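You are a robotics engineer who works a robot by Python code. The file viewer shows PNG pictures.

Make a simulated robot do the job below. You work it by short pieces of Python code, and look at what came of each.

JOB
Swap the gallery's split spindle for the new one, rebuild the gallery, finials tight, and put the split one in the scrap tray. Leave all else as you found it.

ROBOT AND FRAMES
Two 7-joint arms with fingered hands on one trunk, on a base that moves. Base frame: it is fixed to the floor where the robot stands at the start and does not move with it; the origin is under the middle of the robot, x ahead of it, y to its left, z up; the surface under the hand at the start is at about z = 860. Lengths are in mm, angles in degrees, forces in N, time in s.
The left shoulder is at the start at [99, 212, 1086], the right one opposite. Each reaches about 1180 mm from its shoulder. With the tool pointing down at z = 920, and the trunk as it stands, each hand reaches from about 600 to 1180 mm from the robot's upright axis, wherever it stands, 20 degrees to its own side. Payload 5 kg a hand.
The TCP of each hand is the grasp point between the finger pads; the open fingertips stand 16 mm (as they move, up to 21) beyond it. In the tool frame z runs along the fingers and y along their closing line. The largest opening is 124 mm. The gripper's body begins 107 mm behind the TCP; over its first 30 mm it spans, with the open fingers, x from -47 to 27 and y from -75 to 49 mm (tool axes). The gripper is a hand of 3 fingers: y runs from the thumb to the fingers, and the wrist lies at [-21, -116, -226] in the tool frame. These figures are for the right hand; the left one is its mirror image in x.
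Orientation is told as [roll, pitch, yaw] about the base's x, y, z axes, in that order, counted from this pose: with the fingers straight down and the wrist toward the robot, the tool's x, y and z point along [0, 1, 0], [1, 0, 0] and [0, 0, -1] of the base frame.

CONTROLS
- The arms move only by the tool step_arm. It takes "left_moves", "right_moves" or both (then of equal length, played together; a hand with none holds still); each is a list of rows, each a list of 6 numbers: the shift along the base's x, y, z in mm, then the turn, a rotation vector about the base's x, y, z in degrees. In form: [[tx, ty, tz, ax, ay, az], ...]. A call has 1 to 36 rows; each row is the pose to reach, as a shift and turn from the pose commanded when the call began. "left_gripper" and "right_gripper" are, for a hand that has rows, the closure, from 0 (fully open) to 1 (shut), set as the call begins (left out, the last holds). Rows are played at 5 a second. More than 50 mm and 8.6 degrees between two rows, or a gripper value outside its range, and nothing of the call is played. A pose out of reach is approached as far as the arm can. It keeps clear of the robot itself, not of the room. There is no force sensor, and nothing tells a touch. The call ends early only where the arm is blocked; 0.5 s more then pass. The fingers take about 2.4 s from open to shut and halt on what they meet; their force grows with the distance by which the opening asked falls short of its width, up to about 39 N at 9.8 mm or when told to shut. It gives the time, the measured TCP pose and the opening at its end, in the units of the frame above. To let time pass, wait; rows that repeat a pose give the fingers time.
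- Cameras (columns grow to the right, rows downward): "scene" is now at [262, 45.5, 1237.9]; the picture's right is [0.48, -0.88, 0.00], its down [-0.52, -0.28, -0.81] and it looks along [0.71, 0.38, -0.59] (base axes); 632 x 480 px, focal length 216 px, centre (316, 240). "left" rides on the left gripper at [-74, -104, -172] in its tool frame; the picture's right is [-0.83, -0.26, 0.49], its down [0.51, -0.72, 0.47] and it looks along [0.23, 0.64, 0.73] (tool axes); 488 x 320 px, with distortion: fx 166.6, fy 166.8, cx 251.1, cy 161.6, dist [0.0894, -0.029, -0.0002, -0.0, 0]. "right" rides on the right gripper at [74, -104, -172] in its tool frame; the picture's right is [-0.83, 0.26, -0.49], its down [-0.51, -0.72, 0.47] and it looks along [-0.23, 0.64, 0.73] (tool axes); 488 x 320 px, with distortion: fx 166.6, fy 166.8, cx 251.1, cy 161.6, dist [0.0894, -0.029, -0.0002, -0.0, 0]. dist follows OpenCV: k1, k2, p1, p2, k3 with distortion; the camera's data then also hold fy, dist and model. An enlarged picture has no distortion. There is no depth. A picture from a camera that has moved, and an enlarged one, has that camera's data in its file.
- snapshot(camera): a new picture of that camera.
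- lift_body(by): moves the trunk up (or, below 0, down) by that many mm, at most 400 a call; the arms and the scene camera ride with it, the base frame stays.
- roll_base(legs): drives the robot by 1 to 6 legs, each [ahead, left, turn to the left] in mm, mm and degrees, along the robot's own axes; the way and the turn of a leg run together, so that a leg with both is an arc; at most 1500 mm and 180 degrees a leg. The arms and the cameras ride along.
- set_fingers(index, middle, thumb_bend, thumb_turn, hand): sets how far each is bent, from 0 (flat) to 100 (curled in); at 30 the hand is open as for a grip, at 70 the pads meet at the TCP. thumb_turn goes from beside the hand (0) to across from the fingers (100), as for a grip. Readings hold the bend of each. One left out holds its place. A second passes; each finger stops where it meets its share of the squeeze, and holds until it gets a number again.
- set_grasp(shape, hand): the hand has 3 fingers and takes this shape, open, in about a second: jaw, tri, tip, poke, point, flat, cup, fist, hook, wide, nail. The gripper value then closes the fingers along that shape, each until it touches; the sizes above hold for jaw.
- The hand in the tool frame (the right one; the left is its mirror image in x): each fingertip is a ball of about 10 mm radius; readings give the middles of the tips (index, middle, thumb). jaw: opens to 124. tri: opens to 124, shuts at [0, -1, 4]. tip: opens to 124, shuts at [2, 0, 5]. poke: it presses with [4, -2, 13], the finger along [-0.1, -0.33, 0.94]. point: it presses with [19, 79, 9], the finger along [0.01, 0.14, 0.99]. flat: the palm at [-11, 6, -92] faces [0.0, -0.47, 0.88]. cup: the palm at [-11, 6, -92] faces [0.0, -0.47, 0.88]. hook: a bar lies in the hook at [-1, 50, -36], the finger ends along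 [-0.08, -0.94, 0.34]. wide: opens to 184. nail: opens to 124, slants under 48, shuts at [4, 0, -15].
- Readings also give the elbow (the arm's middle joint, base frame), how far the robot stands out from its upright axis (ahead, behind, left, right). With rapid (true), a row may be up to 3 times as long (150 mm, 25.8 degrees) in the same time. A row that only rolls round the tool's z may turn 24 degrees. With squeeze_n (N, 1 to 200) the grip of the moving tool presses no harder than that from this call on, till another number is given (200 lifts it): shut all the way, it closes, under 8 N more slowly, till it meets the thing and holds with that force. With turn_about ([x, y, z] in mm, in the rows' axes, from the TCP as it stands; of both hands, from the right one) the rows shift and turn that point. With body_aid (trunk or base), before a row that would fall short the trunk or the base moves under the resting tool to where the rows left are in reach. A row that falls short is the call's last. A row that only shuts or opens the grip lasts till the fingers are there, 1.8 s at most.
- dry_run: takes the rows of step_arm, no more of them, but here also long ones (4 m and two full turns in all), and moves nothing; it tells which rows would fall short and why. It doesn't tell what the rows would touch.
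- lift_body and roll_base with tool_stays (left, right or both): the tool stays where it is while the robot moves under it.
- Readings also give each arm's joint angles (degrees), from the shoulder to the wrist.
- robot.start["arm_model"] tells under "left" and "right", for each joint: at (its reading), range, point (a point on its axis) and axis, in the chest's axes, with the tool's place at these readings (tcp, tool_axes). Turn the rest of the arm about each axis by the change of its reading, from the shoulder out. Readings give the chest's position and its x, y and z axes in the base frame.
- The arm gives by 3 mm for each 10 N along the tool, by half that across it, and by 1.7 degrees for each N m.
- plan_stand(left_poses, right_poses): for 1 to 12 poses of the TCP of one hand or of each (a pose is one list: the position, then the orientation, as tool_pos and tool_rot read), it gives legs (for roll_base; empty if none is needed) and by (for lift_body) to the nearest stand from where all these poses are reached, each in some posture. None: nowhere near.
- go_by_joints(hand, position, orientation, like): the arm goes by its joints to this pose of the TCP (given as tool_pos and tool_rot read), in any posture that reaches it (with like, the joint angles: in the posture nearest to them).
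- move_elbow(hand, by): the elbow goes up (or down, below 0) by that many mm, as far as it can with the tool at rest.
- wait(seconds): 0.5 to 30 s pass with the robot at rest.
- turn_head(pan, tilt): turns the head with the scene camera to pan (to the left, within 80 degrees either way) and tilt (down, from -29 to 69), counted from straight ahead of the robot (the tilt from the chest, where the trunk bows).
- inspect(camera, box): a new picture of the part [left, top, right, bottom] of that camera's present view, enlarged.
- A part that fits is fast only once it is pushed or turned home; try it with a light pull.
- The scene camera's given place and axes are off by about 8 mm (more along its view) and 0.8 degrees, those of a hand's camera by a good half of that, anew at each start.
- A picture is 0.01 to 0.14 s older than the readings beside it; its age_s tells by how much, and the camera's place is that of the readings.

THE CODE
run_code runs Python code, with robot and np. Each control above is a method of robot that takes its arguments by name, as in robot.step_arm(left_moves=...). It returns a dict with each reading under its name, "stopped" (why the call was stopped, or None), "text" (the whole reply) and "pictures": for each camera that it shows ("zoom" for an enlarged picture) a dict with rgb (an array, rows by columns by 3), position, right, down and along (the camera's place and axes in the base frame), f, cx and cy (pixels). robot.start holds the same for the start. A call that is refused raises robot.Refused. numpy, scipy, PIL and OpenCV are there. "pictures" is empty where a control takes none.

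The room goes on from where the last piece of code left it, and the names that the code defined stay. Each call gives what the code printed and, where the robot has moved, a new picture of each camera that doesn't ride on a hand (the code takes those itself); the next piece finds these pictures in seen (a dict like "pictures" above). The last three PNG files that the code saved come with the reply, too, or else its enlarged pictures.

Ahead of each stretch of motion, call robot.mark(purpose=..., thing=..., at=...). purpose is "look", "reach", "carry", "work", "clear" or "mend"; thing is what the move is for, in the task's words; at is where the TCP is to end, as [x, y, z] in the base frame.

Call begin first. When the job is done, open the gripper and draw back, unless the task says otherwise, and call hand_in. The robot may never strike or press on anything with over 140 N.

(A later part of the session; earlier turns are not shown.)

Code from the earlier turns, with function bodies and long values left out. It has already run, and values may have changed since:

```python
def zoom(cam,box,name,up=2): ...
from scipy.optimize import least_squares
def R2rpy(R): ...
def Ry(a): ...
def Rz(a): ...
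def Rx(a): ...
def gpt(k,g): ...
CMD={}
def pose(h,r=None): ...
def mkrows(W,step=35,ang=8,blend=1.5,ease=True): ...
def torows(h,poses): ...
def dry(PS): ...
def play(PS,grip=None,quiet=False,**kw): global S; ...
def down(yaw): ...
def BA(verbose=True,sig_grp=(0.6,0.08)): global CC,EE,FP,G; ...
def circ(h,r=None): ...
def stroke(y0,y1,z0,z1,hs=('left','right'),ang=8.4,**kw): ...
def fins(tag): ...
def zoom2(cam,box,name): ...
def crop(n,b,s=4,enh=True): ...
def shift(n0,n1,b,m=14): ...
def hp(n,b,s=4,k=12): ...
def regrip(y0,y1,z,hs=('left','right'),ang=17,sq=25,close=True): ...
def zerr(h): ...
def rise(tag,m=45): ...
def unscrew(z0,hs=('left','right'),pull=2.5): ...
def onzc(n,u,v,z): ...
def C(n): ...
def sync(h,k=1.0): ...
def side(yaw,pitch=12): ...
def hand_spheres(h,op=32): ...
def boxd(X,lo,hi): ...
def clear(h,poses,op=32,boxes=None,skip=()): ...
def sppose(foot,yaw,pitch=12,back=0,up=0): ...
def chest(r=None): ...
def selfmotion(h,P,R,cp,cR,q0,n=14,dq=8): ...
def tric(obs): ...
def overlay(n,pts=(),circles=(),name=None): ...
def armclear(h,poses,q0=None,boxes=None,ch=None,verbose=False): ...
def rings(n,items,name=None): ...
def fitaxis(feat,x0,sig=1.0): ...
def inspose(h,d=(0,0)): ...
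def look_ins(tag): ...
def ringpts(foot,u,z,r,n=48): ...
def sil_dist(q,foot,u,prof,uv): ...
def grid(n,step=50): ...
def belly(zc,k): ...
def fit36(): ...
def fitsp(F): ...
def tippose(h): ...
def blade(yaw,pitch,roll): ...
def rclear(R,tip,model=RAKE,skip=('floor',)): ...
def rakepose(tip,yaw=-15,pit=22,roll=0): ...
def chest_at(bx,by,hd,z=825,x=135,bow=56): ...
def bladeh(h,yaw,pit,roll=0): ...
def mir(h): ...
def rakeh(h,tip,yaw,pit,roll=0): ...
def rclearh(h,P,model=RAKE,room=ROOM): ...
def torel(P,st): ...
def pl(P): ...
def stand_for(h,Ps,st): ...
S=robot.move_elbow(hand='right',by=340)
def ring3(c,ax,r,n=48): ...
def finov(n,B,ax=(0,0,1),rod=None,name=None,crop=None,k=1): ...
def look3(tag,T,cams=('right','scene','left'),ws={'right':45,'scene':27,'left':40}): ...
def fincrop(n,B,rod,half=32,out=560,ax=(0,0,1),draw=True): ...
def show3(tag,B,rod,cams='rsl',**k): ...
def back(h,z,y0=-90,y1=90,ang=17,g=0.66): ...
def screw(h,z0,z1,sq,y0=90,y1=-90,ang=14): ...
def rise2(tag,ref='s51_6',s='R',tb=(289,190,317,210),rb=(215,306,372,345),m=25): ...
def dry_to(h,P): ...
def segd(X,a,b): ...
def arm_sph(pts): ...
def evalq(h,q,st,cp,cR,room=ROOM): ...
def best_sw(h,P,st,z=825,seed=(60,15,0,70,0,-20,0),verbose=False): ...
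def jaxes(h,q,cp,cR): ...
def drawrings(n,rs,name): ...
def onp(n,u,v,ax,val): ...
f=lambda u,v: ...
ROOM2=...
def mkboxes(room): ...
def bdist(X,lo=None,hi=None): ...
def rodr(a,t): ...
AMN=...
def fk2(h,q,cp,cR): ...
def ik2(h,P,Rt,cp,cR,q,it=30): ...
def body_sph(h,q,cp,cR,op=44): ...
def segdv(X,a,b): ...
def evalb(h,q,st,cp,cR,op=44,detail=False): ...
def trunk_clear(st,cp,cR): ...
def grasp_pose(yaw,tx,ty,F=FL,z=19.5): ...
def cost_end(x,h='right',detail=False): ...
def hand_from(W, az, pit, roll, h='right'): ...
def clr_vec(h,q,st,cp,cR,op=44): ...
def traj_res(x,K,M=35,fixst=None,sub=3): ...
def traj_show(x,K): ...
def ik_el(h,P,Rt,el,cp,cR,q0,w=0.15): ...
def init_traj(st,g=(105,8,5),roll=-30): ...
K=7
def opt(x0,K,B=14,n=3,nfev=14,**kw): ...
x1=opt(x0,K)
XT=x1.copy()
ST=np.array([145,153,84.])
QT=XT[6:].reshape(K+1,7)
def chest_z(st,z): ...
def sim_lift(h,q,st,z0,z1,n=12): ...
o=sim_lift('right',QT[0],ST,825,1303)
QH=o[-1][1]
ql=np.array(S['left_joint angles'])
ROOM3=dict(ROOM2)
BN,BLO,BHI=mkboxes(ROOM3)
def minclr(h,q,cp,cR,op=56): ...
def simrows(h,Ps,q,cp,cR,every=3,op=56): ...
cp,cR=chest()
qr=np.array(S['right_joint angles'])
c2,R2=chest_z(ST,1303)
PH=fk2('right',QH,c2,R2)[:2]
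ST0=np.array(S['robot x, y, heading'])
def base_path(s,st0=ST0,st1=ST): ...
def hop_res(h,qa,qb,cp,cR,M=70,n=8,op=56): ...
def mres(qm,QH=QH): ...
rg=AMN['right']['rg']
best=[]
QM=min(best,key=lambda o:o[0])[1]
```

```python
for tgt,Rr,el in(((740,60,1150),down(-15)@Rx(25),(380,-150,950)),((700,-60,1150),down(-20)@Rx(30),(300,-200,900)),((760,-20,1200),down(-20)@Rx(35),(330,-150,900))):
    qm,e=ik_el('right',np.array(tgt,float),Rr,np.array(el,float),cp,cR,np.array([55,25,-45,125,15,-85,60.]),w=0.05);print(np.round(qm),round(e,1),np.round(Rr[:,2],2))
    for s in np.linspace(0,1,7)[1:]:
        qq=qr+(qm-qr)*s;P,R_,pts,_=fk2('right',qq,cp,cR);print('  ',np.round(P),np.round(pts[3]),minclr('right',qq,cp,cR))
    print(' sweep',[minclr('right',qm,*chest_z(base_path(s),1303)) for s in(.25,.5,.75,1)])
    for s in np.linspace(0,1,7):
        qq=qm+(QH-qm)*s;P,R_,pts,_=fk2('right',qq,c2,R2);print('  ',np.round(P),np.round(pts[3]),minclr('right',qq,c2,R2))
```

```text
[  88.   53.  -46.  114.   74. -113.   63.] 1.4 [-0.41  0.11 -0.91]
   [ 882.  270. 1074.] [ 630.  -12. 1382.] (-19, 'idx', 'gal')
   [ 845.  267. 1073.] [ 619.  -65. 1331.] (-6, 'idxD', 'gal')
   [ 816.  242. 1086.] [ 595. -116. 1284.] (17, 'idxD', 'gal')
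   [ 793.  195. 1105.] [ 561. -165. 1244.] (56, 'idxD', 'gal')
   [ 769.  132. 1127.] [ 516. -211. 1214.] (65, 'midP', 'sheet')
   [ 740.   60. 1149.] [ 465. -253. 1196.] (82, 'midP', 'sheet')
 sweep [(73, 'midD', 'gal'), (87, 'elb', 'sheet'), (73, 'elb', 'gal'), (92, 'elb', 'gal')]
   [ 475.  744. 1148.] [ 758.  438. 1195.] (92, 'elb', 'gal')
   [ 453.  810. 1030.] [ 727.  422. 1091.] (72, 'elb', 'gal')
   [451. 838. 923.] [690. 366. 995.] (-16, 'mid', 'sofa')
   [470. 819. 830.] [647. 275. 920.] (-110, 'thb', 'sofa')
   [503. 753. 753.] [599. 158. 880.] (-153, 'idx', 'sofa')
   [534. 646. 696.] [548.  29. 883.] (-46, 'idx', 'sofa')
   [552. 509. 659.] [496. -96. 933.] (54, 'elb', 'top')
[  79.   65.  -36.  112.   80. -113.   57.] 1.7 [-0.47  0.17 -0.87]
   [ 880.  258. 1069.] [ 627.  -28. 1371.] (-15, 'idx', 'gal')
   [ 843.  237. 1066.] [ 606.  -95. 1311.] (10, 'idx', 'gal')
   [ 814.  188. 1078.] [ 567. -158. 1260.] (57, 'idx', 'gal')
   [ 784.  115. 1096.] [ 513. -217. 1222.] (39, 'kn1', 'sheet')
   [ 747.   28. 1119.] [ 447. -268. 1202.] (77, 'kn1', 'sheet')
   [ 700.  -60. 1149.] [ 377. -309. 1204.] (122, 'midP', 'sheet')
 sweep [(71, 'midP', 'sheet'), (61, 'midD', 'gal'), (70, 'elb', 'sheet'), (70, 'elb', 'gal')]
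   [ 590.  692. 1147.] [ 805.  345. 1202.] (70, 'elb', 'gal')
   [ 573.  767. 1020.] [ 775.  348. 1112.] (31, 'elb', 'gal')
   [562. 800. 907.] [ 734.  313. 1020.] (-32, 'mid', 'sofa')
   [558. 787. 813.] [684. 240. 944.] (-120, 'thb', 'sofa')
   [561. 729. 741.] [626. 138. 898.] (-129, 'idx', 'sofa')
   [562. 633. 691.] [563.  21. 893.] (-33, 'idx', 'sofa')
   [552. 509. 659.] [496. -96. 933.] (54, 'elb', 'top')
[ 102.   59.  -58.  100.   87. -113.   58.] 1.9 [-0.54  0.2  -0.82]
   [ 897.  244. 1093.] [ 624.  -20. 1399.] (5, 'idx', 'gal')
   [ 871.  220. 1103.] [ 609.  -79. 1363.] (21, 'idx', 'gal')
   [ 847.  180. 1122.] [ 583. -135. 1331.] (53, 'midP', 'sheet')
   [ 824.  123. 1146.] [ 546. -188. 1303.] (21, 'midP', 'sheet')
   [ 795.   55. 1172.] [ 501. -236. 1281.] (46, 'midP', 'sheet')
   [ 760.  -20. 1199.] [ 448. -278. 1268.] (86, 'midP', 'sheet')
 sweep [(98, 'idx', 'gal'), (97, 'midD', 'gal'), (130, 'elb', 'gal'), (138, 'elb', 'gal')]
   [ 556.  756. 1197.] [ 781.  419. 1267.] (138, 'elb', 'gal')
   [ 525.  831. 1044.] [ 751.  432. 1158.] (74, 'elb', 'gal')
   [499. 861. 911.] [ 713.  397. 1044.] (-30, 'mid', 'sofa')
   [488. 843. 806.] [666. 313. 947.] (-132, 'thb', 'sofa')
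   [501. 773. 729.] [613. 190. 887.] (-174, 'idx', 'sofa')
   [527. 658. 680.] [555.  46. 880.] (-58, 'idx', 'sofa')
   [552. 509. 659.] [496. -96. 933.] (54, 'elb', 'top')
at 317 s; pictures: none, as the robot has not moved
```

```python
def swivel(h,q,cp,cR,dz,step=4,verbose=False):
    P,R,pts,_=fk2(h,q,cp,cR);z0=pts[3][2];out=[q]
    for k in range(200):
        p,R_,pts,axs=fk2(h,q,cp,cR);J=np.vstack([np.cross(axs,p-pts).T,axs.T*230]);v=np.linalg.svd(J)[2][-1]
        g=np.cross(axs[:3],pts[3]-pts[:3])[:,2]@v[:3];v=v*np.sign(g)*np.sign(dz)
        qn,e=ik2(h,P,R,cp,cR,q+v*step);zn=fk2(h,qn,cp,cR)[2][3][2]
        if e>1 or (zn-pts[3][2])*np.sign(dz)<0.3: break
        q=qn;out.append(q)
        if (zn-z0)/dz>=1: break
    return out
for tgt,Rr,dz in(((770,40,1110),down(-15)@Rx(-25),-450),((740,60,1110),down(-5)@Rx(-30),-450)):
    PSa=mkrows({'right':[(np.array([880,225,1135.]),down(-75)),(np.array(tgt,float),Rr)]})
    q=simrows('right',PSa['right'],qr,cp,cR,every=3)
    L=swivel('right',q,cp,cR,dz)
    for qq in L[::8]+L[-1:]: print('  sw',np.round(qq),np.round(fk2('right',qq,cp,cR)[2][3]),minclr('right',qq,cp,cR))
    qm=L[-1];print(' sweep',[minclr('right',qm,*chest_z(base_path(s),1303)) for s in(.25,.5,.75,1)])
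    sv=CMD['right'];CMD['right']=fk2('right',qm,c2,R2)[:2]
    PSb=mkrows({'right':[(np.array([520,560,1020.]),PH[1]),(np.array([535,510,860.]),PH[1]),PH]});CMD['right']=sv;simrows('right',PSb['right'],qm,c2,R2)
```

```text
2 [ 137   22 -118   93   87  -99  137] 0.0 tcp [ 880  217 1128] el [ 595  -35 1474] (44, 'thb', 'gal')
5 [ 143   33 -124  114   69  -92  131] 0.0 tcp [ 838  154 1125] el [ 545 -117 1495] (66, 'midD', 'sheet')
8 [ 148   46 -133  130   46  -84  121] 0.0 tcp [ 799   89 1117] el [ 472 -210 1485] (61, 'midD', 'sheet')
11 [ 153   60 -143  138   26  -73  109] 0.0 tcp [ 770   40 1110] el [ 386 -289 1445] (82, 'idx', 'sheet')
  sw [ 153.   60. -143.  138.   26.  -73.  109.] [ 386. -289. 1445.] (82, 'idx', 'sheet')
  sw [ 135.   67. -121.  138.   25.  -78.   98.] [ 376. -315. 1363.] (82, 'idx', 'sheet')
  sw [114.  70. -98. 138.  24. -81.  90.] [ 370. -322. 1301.] (82, 'idx', 'sheet')
  sw [ 93.  70. -75. 138.  23. -85.  83.] [ 366. -321. 1243.] (82, 'idx', 'sheet')
  sw [ 73.  66. -52. 138.  21. -88.  75.] [ 362. -309. 1177.] (82, 'idx', 'sheet')
  sw [ 56.  56. -31. 138.  17. -92.  62.] [ 359. -273. 1084.] (82, 'idx', 'sheet')
  sw [ 47.  43. -17. 138.  11. -96.  47.] [ 359. -202.  988.] (82, 'idx', 'sheet')
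 sweep [(49, 'mid', 'gal'), (13, 'elb', 'tray'), (10, 'elb', 'tray'), (22, 'elb', 'tray')]
2 [ 83  71 -69 143  17 -92  78] 25.0 tcp [ 505  701 1079] el [ 818  313 1215] (76, 'elb', 'gal')
5 [ 124   58 -128  143   17 -108   99] 60.0 tcp [ 515  606 1039] el [ 777  425 1332] (60, 'thb', 'sofa')
8 [  74   66 -111  143  -40 -115   87] 60.0 tcp [525 544 970] el [ 800  314 1145] (22, 'idx', 'sofa')
11 [  73   71 -120  143  -41 -106   96] 24.8 tcp [534 516 872] el [ 815  274 1165] (33, 'elb', 'gal')
14 [  68   67 -121  134  -40 -103  103] 0.0 tcp [543 510 770] el [ 804  284 1137] (19, 'elb', 'gal')
17 [  63   60 -122  121  -40 -101  111] 0.0 tcp [551 509 673] el [ 778  306 1088] (-23, 'bulb2', 'top')
18 [  63   60 -122  119  -40 -101  113] 0.0 tcp [552 509 659] el [ 773  308 1080] (-30, 'bulb2', 'top')
2 [ 137   22 -118   94   87  -99  137] 0.0 tcp [ 878  219 1128] el [ 594  -35 1476] (45, 'thb', 'gal')
5 [ 143   32 -124  116   68  -92  133] 0.0 tcp [ 831  168 1126] el [ 546 -112 1498] (78, 'thb', 'gal')
8 [ 148   44 -133  133   44  -84  125] 0.0 tcp [ 788  116 1118] el [ 482 -197 1492] (79, 'midD', 'sheet')
11 [ 154   61 -146  143   17  -71  111] 0.0 tcp [ 746   67 1111] el [ 375 -295 1441] (107, 'midD', 'sheet')
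12 [ 154   66 -146  143   14  -68  106] 0.0 tcp [ 740   60 1110] el [ 352 -313 1418] (112, 'midD', 'sheet')
  sw [ 154.   66. -146.  143.   14.  -68.  106.] [ 352. -313. 1418.] (112, 'midD', 'sheet')
  sw [ 135.   73. -124.  143.   15.  -71.   96.] [ 339. -332. 1345.] (112, 'midD', 'sheet')
  sw [ 114.   75. -101.  143.   16.  -72.   89.] [ 331. -338. 1296.] (112, 'midD', 'sheet')
  sw [ 92.  75. -78. 143.  16. -74.  83.] [ 325. -338. 1252.] (112, 'midD', 'sheet')
  sw [ 72.  73. -55. 143.  16. -76.  76.] [ 319. -332. 1202.] (112, 'midD', 'sheet')
  sw [ 53.  65. -33. 143.  16. -79.  66.] [ 312. -311. 1126.] (112, 'midD', 'sheet')
  sw [ 40.  50. -15. 143.  15. -83.  49.] [ 306. -247. 1012.] (112, 'midD', 'sheet')
  sw [ 38.  43. -10. 143.  14. -85.  41.] [ 307. -208.  968.] (112, 'midD', 'sheet')
 sweep [(75, 'mid', 'gal'), (24, 'elb', 'tray'), (-10, 'elb', 'tray'), (-10, 'elb', 'tray')]
2 [ 116   75 -106  143   18  -78   85] 50.2 tcp [ 491  678 1077] el [ 828  299 1297] (119, 'thb', 'sofa')
5 [ 123   52 -136  143   11 -114  106] 60.0 tcp [ 512  592 1034] el [ 754  462 1333] (42, 'thb', 'sofa')
8 [ 104   63 -147  143  -34 -114  105] 60.0 tcp [526 541 959] el [ 799  374 1233] (25, 'idx', 'sofa')
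11 [  96   63 -147  143  -33 -113  108] 16.6 tcp [534 515 864] el [ 798  363 1203] (44, 'mid', 'top')
14 [  88   58 -146  134  -32 -111  115] 0.0 tcp [543 510 766] el [ 780  380 1161] (45, 'midD', 'top')
17 [  80   52 -143  121  -31 -109  123] 0.0 tcp [551 509 672] el [ 750  397 1107] (-11, 'bulb2', 'top')
18 [  79   51 -143  119  -30 -108  124] 0.0 tcp [552 509 659] el [ 746  398 1099] (-17, 'bulb2', 'top')
at 317 s; pictures: none, as the robot has not moved
```

```python
def rel2w(p,R,st): return np.array([st[0],st[1],0])+Rz(st[2])@np.array(p,float),Rz(st[2])@R
def w2rel(p,R,st): return Rz(-st[2])@(np.array(p,float)-[st[0],st[1],0]),Rz(-st[2])@R
print(w2rel(*PH,ST)[0],R2rpy(w2rel(*PH,ST)[1]))
for end,Re in(((250,-330,600),down(-5)@Rx(-5)),((300,-300,640),down(15)@Rx(-15))):
    PSa=mkrows({'right':[(np.array([860,200,1135.]),down(-80)),(np.array([640,-220,1080.]),down(-60)@Rx(-15)),(np.array([470,-300,850.]),down(-45)@Rx(-15)),rel2w(end,Re,ST0)]},step=42)
    q=simrows('right',PSa['right'],qr,cp,cR,every=3)
    L=swivel('right',q,cp,cR,-450)
    for qq in L[::8]+L[-1:]: print('  sw',np.round(qq),np.round(fk2('right',qq,cp,cR)[2][3]),minclr('right',qq,cp,cR))
    qm=L[-1];print(' sweep',[minclr('right',qm,*chest_z(base_path(s),1303)) for s in(.2,.4,.5,.6,.8,1)])
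```

```text
[ 396.53 -367.42  659.13] [-25.28 -29.74  -3.58]
2 [ 137   24 -118   95   90 -102  142] 0.0 tcp [ 865  194 1126] el [ 589  -51 1473] (47, 'thb', 'gal')
5 [ 142   37 -123  111   82 -101  141] 0.0 tcp [ 802   90 1121] el [ 530 -149 1482] (69, 'idxD', 'sheet')
8 [ 147   52 -131  124   69 -100  135] 0.0 tcp [ 745  -20 1106] el [ 446 -243 1464] (123, 'idxD', 'sheet')
11 [ 156   70 -141  133   53 -100  122] 0.0 tcp [ 687 -130 1092] el [ 325 -327 1404] (177, 'idxP', 'sheet')
14 [ 162   97 -146  137   31  -99   97] 0.0 tcp [ 626 -221 1057] el [ 172 -361 1247] (173, 'thb', 'top')
17 [ 152  120 -142  139   15  -85   80] 0.0 tcp [ 555 -260  966] el [  27 -310 1135] (103, 'idx', 'top')
20 [ 141  133 -143  135    5  -63   74] 0.0 tcp [ 486 -286  870] el [ -80 -249 1119] (83, 'idx', 'top')
23 [ 107  109 -143  134  -18  -57  114] 0.0 tcp [ 444 -225  787] el [  35 -342 1279] (117, 'idxP', 'top')
26 [  90   89 -145  132  -32  -66  131] 0.0 tcp [ 412 -133  710] el [ 193 -362 1257] (152, 'midP', 'top')
29 [  79   69 -146  126  -37  -74  136] 0.0 tcp [380 -40 632] el [ 314 -325 1170] (211, 'kn2', 'top')
31 [  75   62 -146  123  -37  -75  136] 0.0 tcp [367  -1 600] el [ 347 -299 1129] (235, 'kn2', 'top')
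  sw [  75.   62. -146.  123.  -37.  -75.  136.] [ 347. -299. 1129.] (235, 'kn2', 'top')
  sw [  75.   62. -146.  123.  -37.  -75.  136.] [ 347. -299. 1129.] (235, 'kn2', 'top')
 sweep [(159, 'bulb2', 'top'), (69, 'bulb2', 'top'), (34, 'bulb2', 'top'), (8, 'bulb2', 'top'), (-13, 'bulb2', 'tray'), (-26, 'bulb2', 'tray')]
2 [ 137   24 -118   94   90 -102  142] 0.0 tcp [ 865  195 1126] el [ 590  -51 1473] (47, 'thb', 'gal')
5 [ 142   37 -123  111   82 -101  141] 0.0 tcp [ 803   91 1121] el [ 531 -148 1482] (68, 'idxD', 'sheet')
8 [ 147   51 -131  124   70 -100  135] 0.0 tcp [ 746  -18 1106] el [ 448 -241 1464] (121, 'idxD', 'sheet')
11 [ 155   70 -141  132   53 -100  122] 0.0 tcp [ 689 -127 1092] el [ 329 -325 1406] (175, 'idxP', 'sheet')
14 [ 162   96 -146  137   31 -100   98] 0.0 tcp [ 628 -219 1059] el [ 177 -362 1254] (175, 'thb', 'top')
17 [ 152  119 -142  139   16  -85   81] 0.0 tcp [ 558 -258  970] el [  33 -314 1138] (107, 'idx', 'top')
20 [ 141  132 -142  135    6  -64   75] 0.0 tcp [ 490 -286  875] el [ -75 -253 1120] (80, 'idx', 'top')
23 [ 116  116 -147  134  -19  -51  105] 0.0 tcp [ 457 -222  800] el [ -14 -322 1251] (104, 'midP', 'top')
26 [  91   92 -145  131  -43  -59  128] 0.0 tcp [ 441 -118  734] el [ 169 -363 1267] (114, 'midP', 'top')
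29 [  82   74 -146  126  -53  -65  129] 0.0 tcp [424 -15 668] el [ 292 -338 1196] (154, 'midP', 'top')
31 [  80   67 -146  124  -55  -65  128] 0.0 tcp [417  29 640] el [ 333 -317 1162] (177, 'midP', 'top')
  sw [  80.   67. -146.  124.  -55.  -65.  128.] [ 333. -317. 1162.] (177, 'midP', 'top')
  sw [  61.   73. -123.  124.  -57.  -57.  122.] [ 264. -334. 1155.] (177, 'midP', 'top')
  sw [  40.   75. -100.  124.  -57.  -52.  118.] [ 218. -338. 1149.] (177, 'midP', 'top')
  sw [ 20.  75. -77. 124. -57. -47. 114.] [ 177. -338. 1141.] (177, 'midP', 'top')
  sw [ -1.  73. -53. 124. -57. -42. 108.] [ 130. -332. 1131.] (177, 'midP', 'top')
  sw [-18.  66. -31. 124. -54. -33.  99.] [  61. -312. 1113.] (177, 'midP', 'top')
  sw [-28.  55. -15. 124. -44. -23.  81.] [ -19. -267. 1084.] (177, 'midP', 'top')
  sw [-30.  46.  -7. 124. -26. -18.  58.] [ -71. -221. 1060.] (177, 'midP', 'top')
  sw [-31.  39.  -3. 124.  -7. -16.  34.] [-101. -182. 1042.] (177, 'midP', 'top')
  sw [-31.  33.   1. 124.  13. -16.  10.] [-124. -143. 1026.] (177, 'midP', 'top')
  sw [-31.  26.   6. 124.  32. -19. -14.] [-144.  -93. 1006.] (177, 'midP', 'top')
  sw [-29.  15.  12. 124.  48. -27. -37.] [-159.  -12.  977.] (177, 'midP', 'top')
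  sw [-24.  -1.  22. 124.  56. -41. -56.] [-145.  113.  939.] (177, 'midP', 'top')
  sw [-15. -17.  35. 124.  57. -58. -71.] [-79. 241. 909.] (177, 'midP', 'top')
  sw [-11. -23.  41. 124.  56. -64. -75.] [-43. 282. 903.] (177, 'midP', 'top')
 sweep [(128, 'kn2', 'top'), (99, 'kn2', 'top'), (92, 'kn2', 'top'), (88, 'palm', 'top'), (60, 'wr+', 'top'), (44, 'wr+', 'top')]
at 317 s; pictures: none, as the robot has not moved
```

```python
PC=rel2w((300,-335,650),Rz(12)@PH[1].copy()*0+ (Rz(5)@down(0)@Rx(-22)@Ry(-12)),ST0)
QC,e=ik_el('right',PC[0],PC[1],rel2w((-215,-380,940),np.eye(3),ST0)[0],cp,cR,QH,w=0.05);print(np.round(QC),e,np.round(fk2('right',QC,cp,cR)[2][[3,5]]),R2rpy(PC[1]))
print(' sweep',[minclr('right',QC,*chest_z(base_path(s),1303)) for s in(.2,.4,.5,.6,.8,1)])
for z,q,e,c_,R_ in sim_lift('right',QC,ST,1303,825)[1::2]:
    P,R,pts,_=fk2('right',q,c_,R_);print(round(z),np.round(q),round(e,1),np.round(P),np.round(pts[3]),minclr('right',q,c_,R_),evalb('right',q,ST,c_,R_,detail=True)['self'])
for A in(((760,40,1120),-60),((700,-80,1120),-55),((640,-200,1100),-60),((720,-200,1100),-50),((600,-330,1050),-60)):
    PSa=mkrows({'right':[(np.array([860,200,1135.]),down(-80)),(np.array(A[0],float),down(A[1])@Rx(-15))]},step=42)
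    qa=simrows('right',PSa['right'],qr,cp,cR,every=0);Pa=fk2('right',qa,cp,cR)[0];print(A,np.round(qa))
    o=[]
    for s in np.linspace(0,1,11):
        qq=qa+(QC-qa)*s;P,R_,pts,_=fk2('right',qq,cp,cR);o.append((minclr('right',qq,cp,cR),round(segd(P,Pa,PC[0])),np.round(P).astype(int).tolist()))
    print('   ',min(o),max(x[1] for x in o),[x[2] for x in o[::2]])
```

```text
[-33.  20.   3. 124. -40. -16.  49.] 0.28868157455795884 [[-171.  -50. 1009.]
 [ 224.    4.  815.]] [-12.  -22.    4.7]
 sweep [(127, 'midP', 'top'), (94, 'kn2', 'top'), (84, 'kn2', 'top'), (79, 'kn2', 'top'), (84, 'kn2', 'top'), (49, 'bulb2', 'top')]
1223 [-29.  19.   4. 124. -42. -14.  50.] 0.0 [508. 415. 569.] [ 481. -170.  937.] (56, 'bulb2', 'top') (94, 'cam')
1144 [-26.  17.   5. 125. -43. -13.  50.] 0.0 [508. 415. 489.] [ 469. -166.  865.] (59, 'elb', 'top') (33, 'cam')
1064 [-22.  15.   6. 125. -44. -10.  50.] 0.0 [508. 415. 410.] [ 456. -161.  793.] (76, 'elb', 'top') (-5, 'cam')
984 [-17.  14.   8. 125. -45.  -8.  50.] 0.0 [508. 415. 330.] [ 443. -156.  721.] (104, 'palm2', 'shelf2') (4, 'cam')
905 [-13.  12.   9. 125. -46.  -6.  50.] 0.0 [508. 415. 250.] [ 428. -149.  649.] (93, 'bulb2', 'shelf2') (11, 'cam')
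825 [ -9.  10.  10. 125. -47.  -3.  50.] 0.0 [508. 415. 171.] [ 413. -142.  577.] (101, 'bulb2', 'shelf2') (1, 'ua0.25')
((760, 40, 1120), -60) [ 147.   43. -131.  126.   66. -101.  136.]
    ((-28, 'kn2', 'top'), 269, [649, 254, 768]) 453 [[760, 40, 1120], [747, 295, 971], [696, 460, 936], [701, 441, 903], [649, 254, 768], [417, -6, 650]]
((700, -80, 1120), -55) [ 156.   65. -139.  136.   52.  -99.  120.]
    ((-27, 'thb', 'top'), 400, [695, 332, 865]) 448 [[700, -80, 1120], [758, 132, 1014], [728, 330, 948], [706, 380, 912], [655, 243, 791], [417, -6, 650]]
((640, -200, 1100), -60) [ 165.   90. -145.  137.   38. -103.  101.]
    ((-28, 'thb', 'tray'), 432, [738, 275, 901]) 432 [[640, -200, 1100], [752, -85, 1070], [783, 136, 973], [738, 275, 901], [664, 214, 794], [417, -6, 650]]
((720, -200, 1100), -50) [ 161.   83. -143.  129.   40.  -88.   97.]
    ((-28, 'idxP', 'top'), 324, [660, 222, 779]) 439 [[720, -200, 1100], [808, -38, 1040], [799, 187, 942], [740, 303, 881], [660, 222, 779], [417, -6, 650]]
((600, -330, 1050), -60) [ 160.  113. -135.  131.   26.  -92.   77.]
    ((-26, 'idxP', 'top'), 321, [670, 162, 782]) 413 [[600, -330, 1050], [717, -287, 1113], [816, -57, 1020], [777, 149, 897], [670, 162, 782], [417, -6, 650]]
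at 317 s; pictures: none, as the robot has not moved
```

```python
for A,yw,dz in(((790,-10,1130),-35,-520),((760,-60,1130),-40,-520)):
    PSa=mkrows({'right':[(np.array([870,205,1135.]),down(-78)),(np.array(A,float),down(yw)@Rx(-25))]},step=42)
    qa=simrows('right',PSa['right'],qr,cp,cR,every=4)
    L=swivel('right',qa,cp,cR,dz)
    for qq in L[::12]+L[-1:]: print('  sw',np.round(qq),np.round(fk2('right',qq,cp,cR)[2][3]),minclr('right',qq,cp,cR))
    sv=CMD['right'];CMD['right']=fk2('right',L[-1],cp,cR)[:2]
    PSb=mkrows({'right':[(np.array([640,-200,1020.]),down(-45)@Rx(-22)),(np.array([500,-200,850.]),down(-35)@Rx(-22)),PC]},step=42);CMD['right']=sv
    q=simrows('right',PSb['right'],L[-1],cp,cR,every=2)
    print(' sweep',[minclr('right',q,*chest_z(base_path(s),1303)) for s in(.2,.4,.5,.6,.8,1)])
```

```text
3 [ 140   28 -121  102   82  -99  137] 0.0 tcp [ 856  165 1133] el [ 570  -80 1487] (60, 'thb', 'gal')
7 [ 150   46 -135  127   50  -91  124] 0.0 tcp [ 806   32 1131] el [ 465 -213 1492] (52, 'idx', 'sheet')
9 [ 154   54 -141  132   38  -86  118] 0.0 tcp [ 790  -10 1130] el [ 414 -260 1475] (66, 'idx', 'sheet')
  sw [ 154.   54. -141.  132.   38.  -86.  118.] [ 414. -260. 1475.] (66, 'idx', 'sheet')
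  sw [ 126.   64. -108.  132.   31.  -96.  103.] [ 408. -300. 1347.] (66, 'idx', 'sheet')
  sw [  96.   64.  -74.  132.   24. -103.   90.] [ 406. -301. 1244.] (66, 'idx', 'sheet')
  sw [  69.   56.  -42.  132.   13. -108.   74.] [ 405. -268. 1122.] (66, 'idx', 'sheet')
  sw [  53.   36.  -18.  132.   -4. -110.   48.] [ 408. -156.  978.] (66, 'idx', 'sheet')
  sw [  51.   30.  -13.  132.   -9. -109.   40.] [ 410. -114.  947.] (66, 'idx', 'sheet')
1 [  44   32   -8  135   -7 -108   41] 0.0 tcp [ 760  -47 1108] el [ 364 -137  936] (95, 'idx', 'sheet')
3 [  32   36    2  138   -4 -104   43] 0.0 tcp [ 713 -107 1074] el [ 282 -166  923] (143, 'idx', 'sheet')
5 [ 19  37  14 140  -1 -98  44] 0.0 tcp [ 666 -166 1038] el [ 195 -177  918] (149, 'thb', 'top')
7 [  5  34  23 141   0 -88  44] 0.0 tcp [ 615 -197  989] el [  98 -162  913] (102, 'thb', 'top')
9 [ -9  28  28 142   0 -72  43] 0.0 tcp [ 562 -200  926] el [  -9 -123  924] (66, 'idx', 'top')
11 [-20  22  28 140  -1 -57  43] 0.0 tcp [ 513 -192  862] el [-91 -78 949] (53, 'idx', 'top')
13 [-27  19  24 137  -6 -41  40] 0.0 tcp [ 480 -153  802] el [-142  -51  978] (83, 'idxD', 'top')
15 [-31  17  17 133 -13 -29  36] 0.0 tcp [456 -97 744] el [-167  -29  993] (104, 'midP', 'top')
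17 [-33  15  10 128 -19 -19  31] 0.0 tcp [432 -41 686] el [-178  -13  999] (142, 'midP', 'top')
19 [-33  14   7 124 -23 -13  28] 0.0 tcp [417  -6 650] el [-180   -6  998] (173, 'midP', 'top')
 sweep [(127, 'midP', 'top'), (94, 'kn2', 'top'), (84, 'kn2', 'top'), (79, 'kn2', 'top'), (84, 'kn2', 'top'), (65, 'bulb2', 'top')]
3 [ 140   28 -120  101   84 -100  138] 0.0 tcp [ 854  164 1133] el [ 571  -80 1486] (60, 'thb', 'gal')
7 [ 149   46 -133  125   57  -95  128] 0.0 tcp [ 794   21 1132] el [ 467 -211 1491] (67, 'idx', 'sheet')
10 [ 157   61 -144  135   37  -89  116] 0.0 tcp [ 760  -60 1130] el [ 372 -292 1455] (97, 'idx', 'sheet')
  sw [ 157.   61. -144.  135.   37.  -89.  116.] [ 372. -292. 1455.] (97, 'idx', 'sheet')
  sw [ 129.   70. -111.  135.   31.  -98.  103.] [ 364. -323. 1342.] (97, 'idx', 'sheet')
  sw [  98.   71.  -76.  135.   25. -103.   93.] [ 361. -325. 1259.] (97, 'idx', 'sheet')
  sw [  69.   64.  -43.  135.   17. -108.   80.] [ 362. -304. 1159.] (97, 'idx', 'sheet')
  sw [  51.   45.  -16.  135.    1. -112.   56.] [ 371. -217. 1012.] (97, 'idx', 'sheet')
  sw [  47.   28.   -5.  135.  -12. -110.   36.] [ 386. -107.  927.] (97, 'idx', 'sheet')
1 [  39   30    1  137  -10 -107   36] 0.0 tcp [ 731  -94 1103] el [ 335 -123  913] (126, 'idx', 'sheet')
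3 [  27   31   11  139   -6 -101   37] 0.0 tcp [ 685 -148 1061] el [ 248 -138  896] (172, 'thb', 'top')
5 [ 15  30  21 141  -3 -93  38] 0.0 tcp [ 637 -189 1014] el [ 160 -131  886] (125, 'thb', 'top')
7 [  0  25  27 142   0 -79  37] 0.0 tcp [ 585 -200  954] el [  49 -101  888] (81, 'thb', 'top')
9 [-13  20  30 141   1 -63  36] 0.0 tcp [ 533 -199  890] el [-49 -60 911] (48, 'idx', 'top')
11 [-22  15  28 139   0 -48  34] 0.0 tcp [ 493 -176  829] el [-117  -25  944] (71, 'idx', 'top')
13 [-28  13  22 135  -4 -34  29] 0.0 tcp [ 467 -124  771] el [-156   -6  972] (94, 'midP', 'top')
15 [-31  13  15 131  -9 -23  25] 0.0 tcp [444 -69 714] el [-175    5  989] (121, 'midP', 'top')
17 [-32  13   9 125 -14 -14  20] 0.0 tcp [422 -18 661] el [-181    8  995] (163, 'midP', 'top')
18 [-33  13   8 124 -15 -12  19] 0.0 tcp [417  -6 650] el [-181    9  995] (173, 'midP', 'top')
 sweep [(127, 'midP', 'top'), (94, 'kn2', 'top'), (84, 'kn2', 'top'), (79, 'kn2', 'top'), (84, 'kn2', 'top'), (71, 'bulb2', 'top')]
at 317 s; pictures: none, as the robot has not moved
```

```python
robot.mark(purpose='mend',thing='fallen left finial',at=[775,-35,1130])
for h in('left','right'): CMD[h]=pose(h)
W={'right':[(np.array([870,205,1138.]),down(-78)),(np.array([775,-35,1130.]),down(-38)@Rx(-25))],'left':[(np.array([440,975,1150.]),down(20))]}
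PS=mkrows(W,step=44)
r=robot.dry_run(**{h+'_moves':torows(h,ps) for h,ps in PS.items()});print(r['text']);assert 'every row' in r['text']
play(PS);print(S['left_elbow'],S['right_elbow'])
zoom('left',[0,0,488,320],'l57');zoom('right',[0,0,488,320],'r57');
```

```text
every row is in reach
left fingertips at the last pose, as now bent (base frame): [[480.0, 980.0, 1145.0], [472.0, 1004.0, 1145.0], [403.0, 962.0, 1146.0]]
right fingertips at the last pose, as now bent (base frame): [[808.0, -50.0, 1142.0], [792.0, -69.0, 1143.0], [748.0, -14.0, 1112.0]]
t320.6 right [ 774.3  -34.1 1130. ] [-0.5, -25.2, -38.1] err [-0.7  0.9  0. ] [-0.48  0.12 -0.31] open 55.6 [[9.0, 36.6, 4.8], [-16.3, 36.8, 4.6], [0.2, -38.7, 2.8]] q [140.9, 63.5, -125.5, 133.4, 33.9, -94.8, 109.2]
t320.6 left [ 440.4  976.9 1150.3] [-0.4, 0.0, 19.8] err [0.4 1.9 0.3] [-0.38 -0.14 -0.2 ] open 58.7 [[-8.9, 39.1, 4.9], [15.7, 39.2, 4.8], [-0.1, -40.3, 4.6]] q [-31.1, 50.2, 86.0, 130.7, 75.9, -89.3, 17.5]
[-42.7, 929.9, 1122.6] [392.4, -298.7, 1397.5]
l57 (321, 488, 3) {'position': array([ 368. ,  873.1, 1321.3]), 'right': array([ 0.03, -0.87, -0.49]), 'down': array([-0.85,  0.23, -0.47]), 'along': array([ 0.53,  0.43, -0.73]), 'f': np.float64(161.9), 'cx': np.float64(258.1), 'cy': np.float64(163.0), 'age_s': np.float64(0.032), 'up': np.int64(2)}
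r57 (321, 488, 3) {'position': array([ 689.5,  127.7, 1240.6]), 'right': array([-0.49, -0.67,  0.56]), 'down': array([-0.67, -0.12, -0.73]), 'along': array([ 0.55, -0.74, -0.39]), 'f': np.float64(161.9), 'cx': np.float64(258.1), 'cy': np.float64(163.0), 'age_s': np.float64(0.029), 'up': np.int64(2)}
at 321 s; pictures: scene, l57.png, r57.png
```

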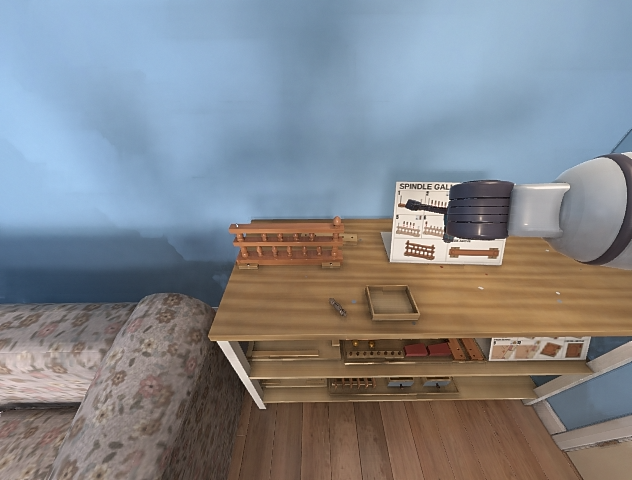

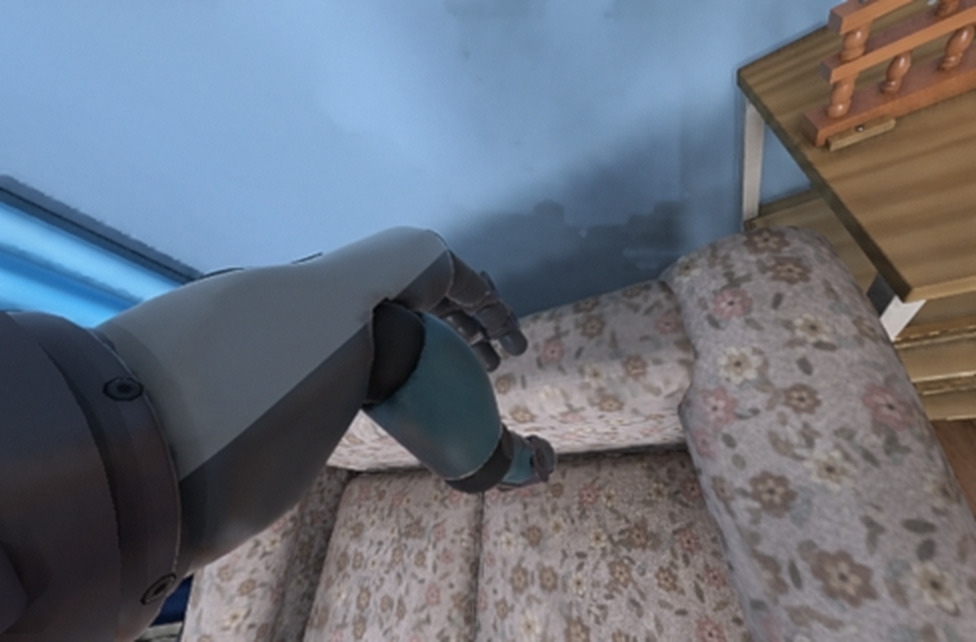

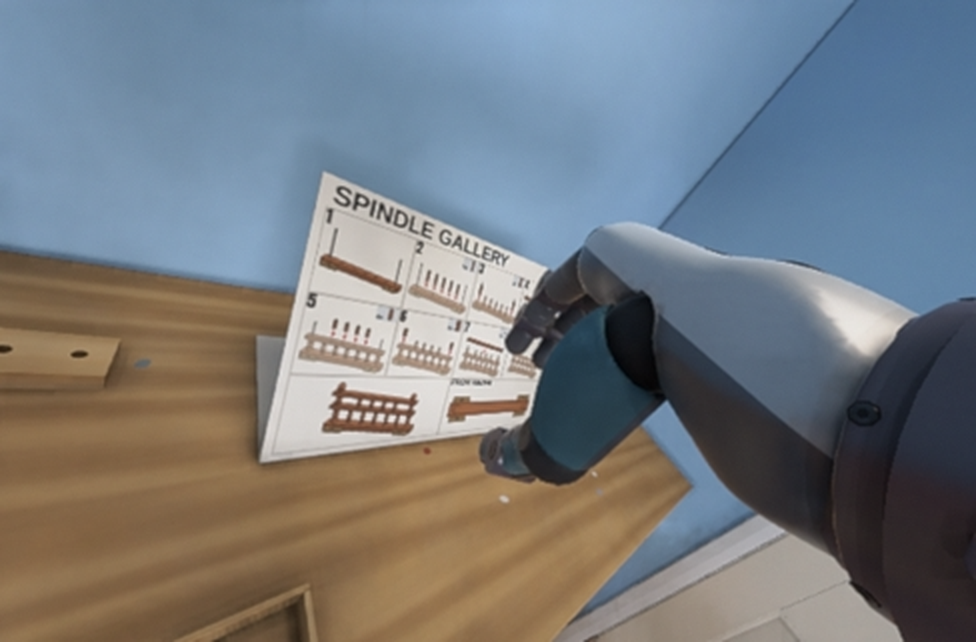

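```python
S=robot.move_elbow(hand='right',by=-420);print(S['stopped'],S['right_elbow'],S['right_joint angles'],S['right_tool_pos'])
CMD['right']=pose('right');cp,cR=chest()
PC=rel2w((320,-335,670),down(5)@Rx(-28)@Ry(-15),ST0)
PSb=mkrows({'right':[(np.array([640,-235,1020.]),down(-48)@Rx(-24)),(np.array([490,-235,850.]),down(-38)@Rx(-24)),PC]},step=42)
q=simrows('right',PSb['right'],np.array(S['right_joint angles']),cp,cR,every=2)
print(' sweep',[minclr('right',q,*chest_z(base_path(s),1303)) for s in(.2,.4,.5,.6,.8,1)])
dry(PSb);
```

```text
Traceback (most recent call last):
  File "code133", line 1, in <module>
    S=robot.move_elbow(hand='right',by=-420);print(S['stopped'],S['right_elbow'],S['right_joint angles'],S['right_tool_pos'])
Refused: -420 is not a number from -400 to 400
at 321 s; pictures: none, as the robot has not moved
```

```python
S=robot.move_elbow(hand='right',by=-400);print(S['stopped'],S['right_elbow'],S['right_joint angles'],S['right_tool_pos'])
CMD['right']=pose('right');cp,cR=chest()
PC=rel2w((320,-335,670),down(5)@Rx(-28)@Ry(-15),ST0)
PSb=mkrows({'right':[(np.array([640,-235,1020.]),down(-48)@Rx(-24)),(np.array([490,-235,850.]),down(-38)@Rx(-24)),PC]},step=42)
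q=simrows('right',PSb['right'],np.array(S['right_joint angles']),cp,cR,every=2)
print(' sweep',[minclr('right',q,*chest_z(base_path(s),1303)) for s in(.2,.4,.5,.6,.8,1)])
dry(PSb);
```

```text
None [393.4, -190.7, 999.4] [53.0, 41.4, -18.3, 133.6, -1.3, -112.3, 52.8] [774.2, -34.6, 1130.4]
1 [  45   45  -13  136    0 -110   55] 0.0 tcp [ 749  -73 1109] el [ 344 -218  996] (108, 'idx', 'sheet')
3 [  30   51   -2  138    3 -103   59] 0.0 tcp [ 708 -134 1076] el [ 256 -253 1001] (150, 'idx', 'sheet')
5 [ 14  52  12 138   4 -96  61] 0.0 tcp [ 667 -194 1042] el [ 169 -265 1006] (152, 'thb', 'top')
7 [ -2  48  23 139   2 -87  61] 0.0 tcp [ 621 -230  997] el [  83 -247  998] (108, 'thb', 'top')
9 [-15  41  28 140  -1 -73  60] 0.0 tcp [ 568 -235  939] el [ -12 -207  996] (79, 'thb', 'top')
11 [-26  33  29 139  -6 -58  60] 0.0 tcp [ 517 -232  879] el [ -89 -160 1009] (56, 'idx', 'top')
13 [-31  28  25 137 -14 -45  59] 0.0 tcp [ 484 -200  824] el [-136 -119 1018] (81, 'idx', 'top')
15 [-33  23  18 134 -25 -34  56] 0.0 tcp [ 468 -139  775] el [-158  -79 1013] (98, 'midP', 'top')
17 [-33  18  12 130 -36 -22  53] 0.0 tcp [453 -77 725] el [-172  -36 1004] (113, 'midP', 'top')
19 [-32  13   8 125 -45 -12  50] 0.0 tcp [440 -19 680] el [-178    7  992] (142, 'midP', 'top')
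20 [-32  12   7 124 -47 -10  49] 0.0 tcp [437  -7 670] el [-179   16  989] (149, 'midP', 'top')
 sweep [(99, 'midP', 'top'), (77, 'kn2', 'top'), (67, 'kn2', 'top'), (63, 'kn2', 'top'), (70, 'kn2', 'top'), (79, 'bulb2', 'top')]
every row is in reach
right fingertips at the last pose, as now bent (base frame): [[472.0, 4.0, 682.0], [471.0, -21.0, 688.0], [404.0, -10.0, 650.0]]
at 325 s; pictures: scene
```

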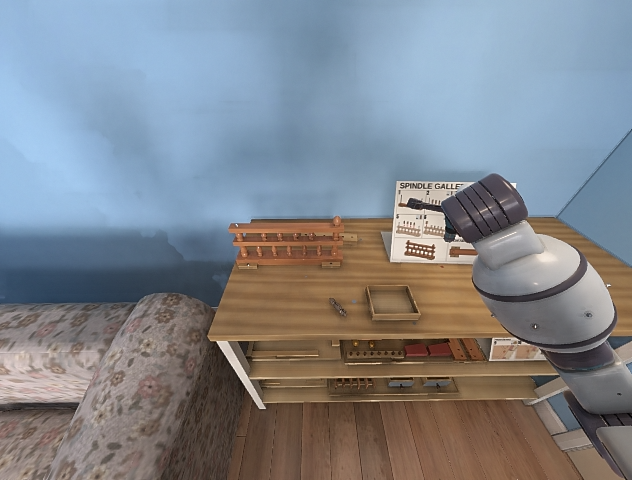

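```python
robot.mark(purpose='mend',thing='fallen left finial',at=[437,-7,670])
play(PSb,grip={'right':0.64});print(S['right_elbow'])
zoom('right',[0,0,488,320],'r58')
S=robot.turn_head(pan=80,tilt=25)
zoom('scene',[0,0,632,480],'s58');
```

```text
t329.8 right [436.2  -6.  670. ] [-15.2, -27.8, 5.1] err [-0.74  0.57  0.  ] [-0.19  0.18  0.31] open 44.6 [[7.9, 31.3, 5.5], [-16.3, 33.0, 4.0], [-0.3, -32.6, 3.4]] q [-31.8, 11.2, 7.3, 124.4, -42.5, -9.3, 44.1]
[-179.3, 20.3, 988.6]
r58 (321, 488, 3) {'position': array([266.9,  95.5, 751.7]), 'right': array([-0.03, -0.68,  0.74]), 'down': array([-0.43, -0.65, -0.62]), 'along': array([ 0.9 , -0.34, -0.27]), 'f': np.float64(161.9), 'cx': np.float64(258.1), 'cy': np.float64(163.0), 'age_s': np.float64(0.04), 'up': np.int64(2)}
s58 (480, 632, 3) {'position': array([ 248.8,  428.3, 1482.3]), 'right': array([ 0.98, -0.18,  0.  ]), 'down': array([-0.08, -0.42, -0.91]), 'along': array([ 0.16,  0.89, -0.42]), 'f': np.float64(216.4), 'cx': np.float64(316.0), 'cy': np.float64(240.0), 'age_s': np.float64(0.038), 'up': np.int64(2)}
at 332 s; pictures: scene, r58.png, s58.png
```

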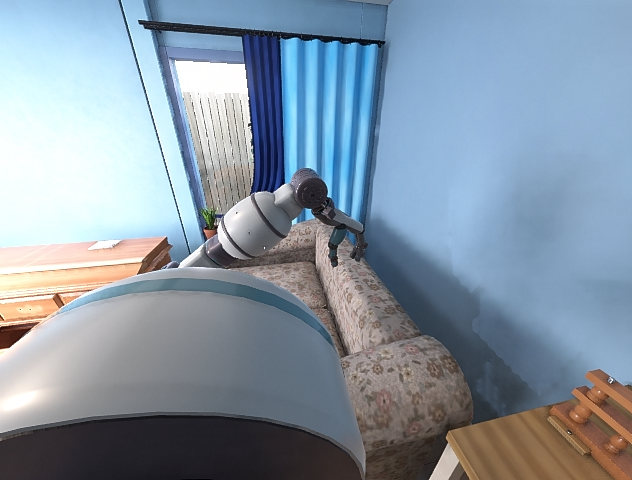

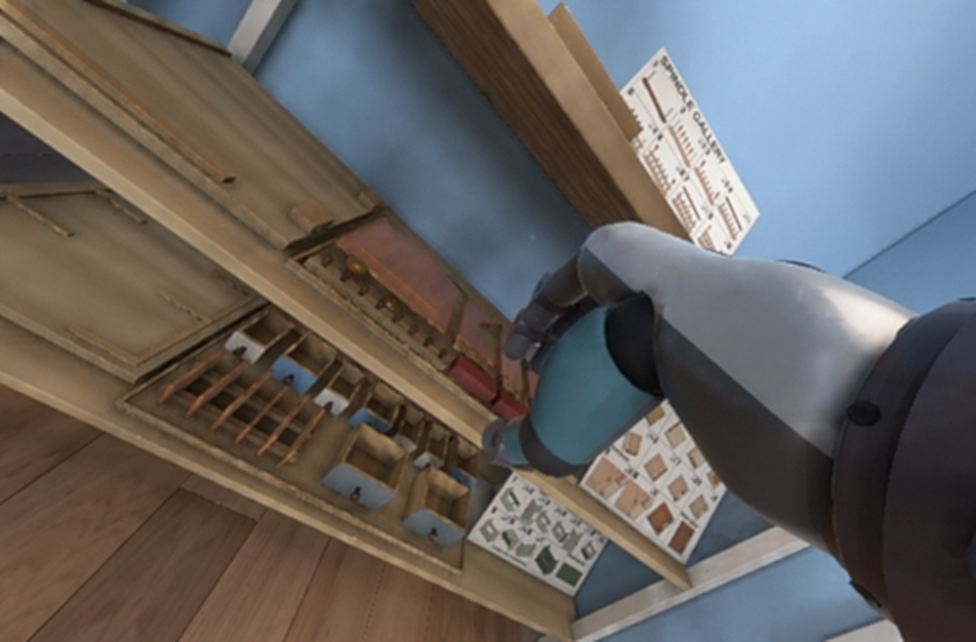

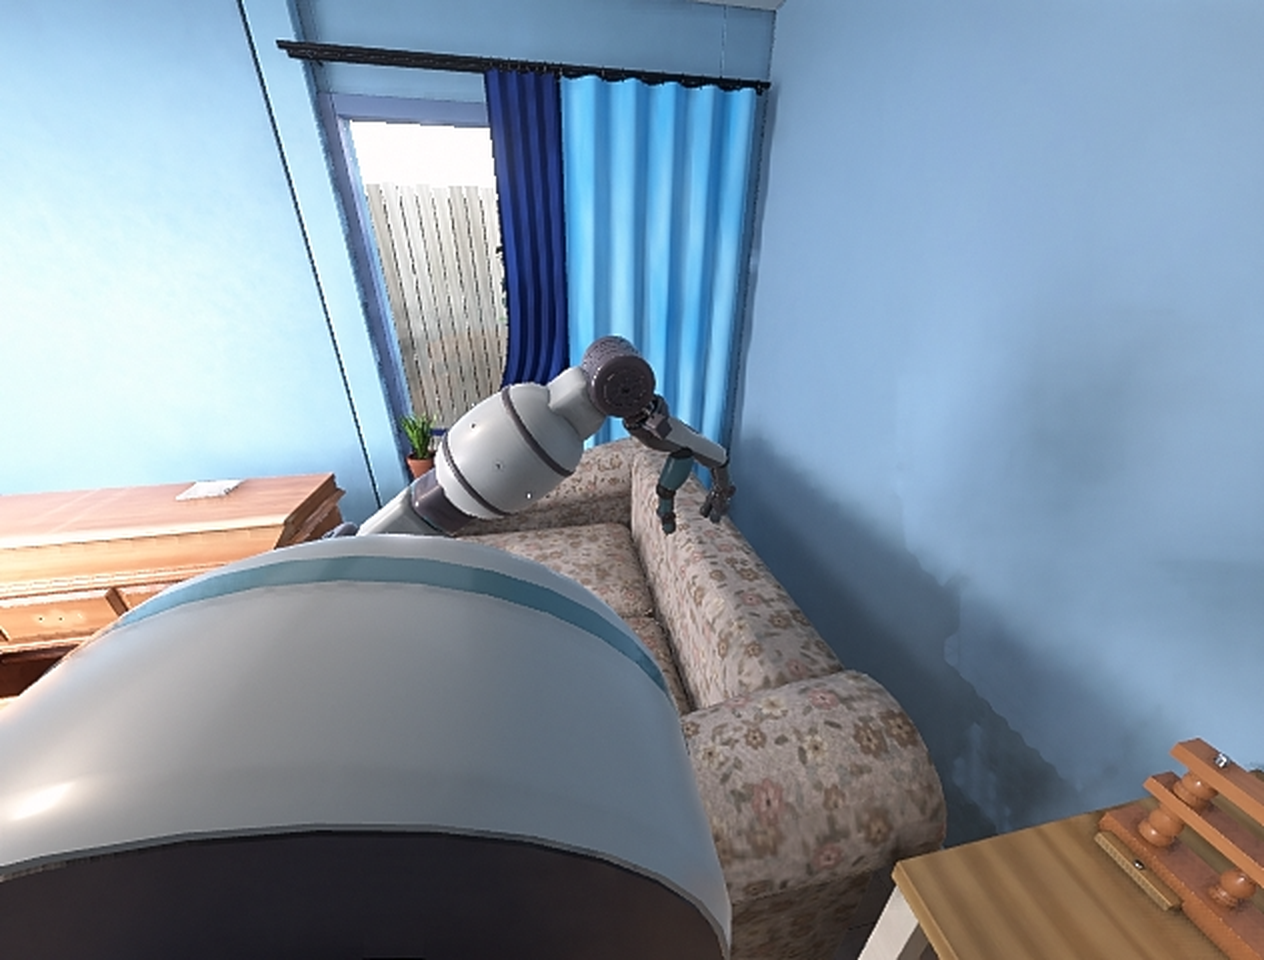

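```python
robot.mark(purpose='mend',thing='fallen left finial',at=[510,435,670])
leg=base_path(None);half=[x/2 for x in leg]
S=robot.roll_base(legs=[half]);print(S['stopped'],S['robot x, y, heading'],base_path(.5),S['stands out'],S['chest position'],S['left_elbow'],S['right_tool_pos'])
zoom('scene',[0,0,632,480],'s59');zoom('left',[0,0,488,320],'l59');zoom('right',[0,0,488,320],'r59');
```

```text
None [96.3, 234.3, 41.7] [ 97.73 236.48  41.85] [394.0, 380.0, 720.0, 417.0] [126.9, 260.7, 1301.5] [-423.0, 576.4, 1127.1] [556.8, 196.2, 671.4]
s59 (480, 632, 3) {'position': array([ 127.8,  395.1, 1482.4]), 'right': array([0.85, 0.52, 0.  ]), 'down': array([ 0.22, -0.36, -0.91]), 'along': array([-0.47,  0.77, -0.42]), 'f': np.float64(216.4), 'cx': np.float64(316.0), 'cy': np.float64(240.0), 'age_s': np.float64(0.031), 'up': np.int64(2)}
l59 (321, 488, 3) {'position': array([ -79.8,  805.2, 1322.1]), 'right': array([ 0.61, -0.63, -0.49]), 'down': array([-0.79, -0.39, -0.47]), 'along': array([ 0.1 ,  0.67, -0.73]), 'f': np.float64(161.9), 'cx': np.float64(258.1), 'cy': np.float64(163.0), 'age_s': np.float64(0.034), 'up': np.int64(2)}
r59 (321, 488, 3) {'position': array([362.7, 158.9, 752.3]), 'right': array([ 0.43, -0.53,  0.73]), 'down': array([ 0.11, -0.77, -0.62]), 'along': array([ 0.9 ,  0.35, -0.27]), 'f': np.float64(161.9), 'cx': np.float64(258.1), 'cy': np.float64(163.0), 'age_s': np.float64(0.032), 'up': np.int64(2)}
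at 335 s; pictures: scene, s59.png, l59.png, r59.png
```

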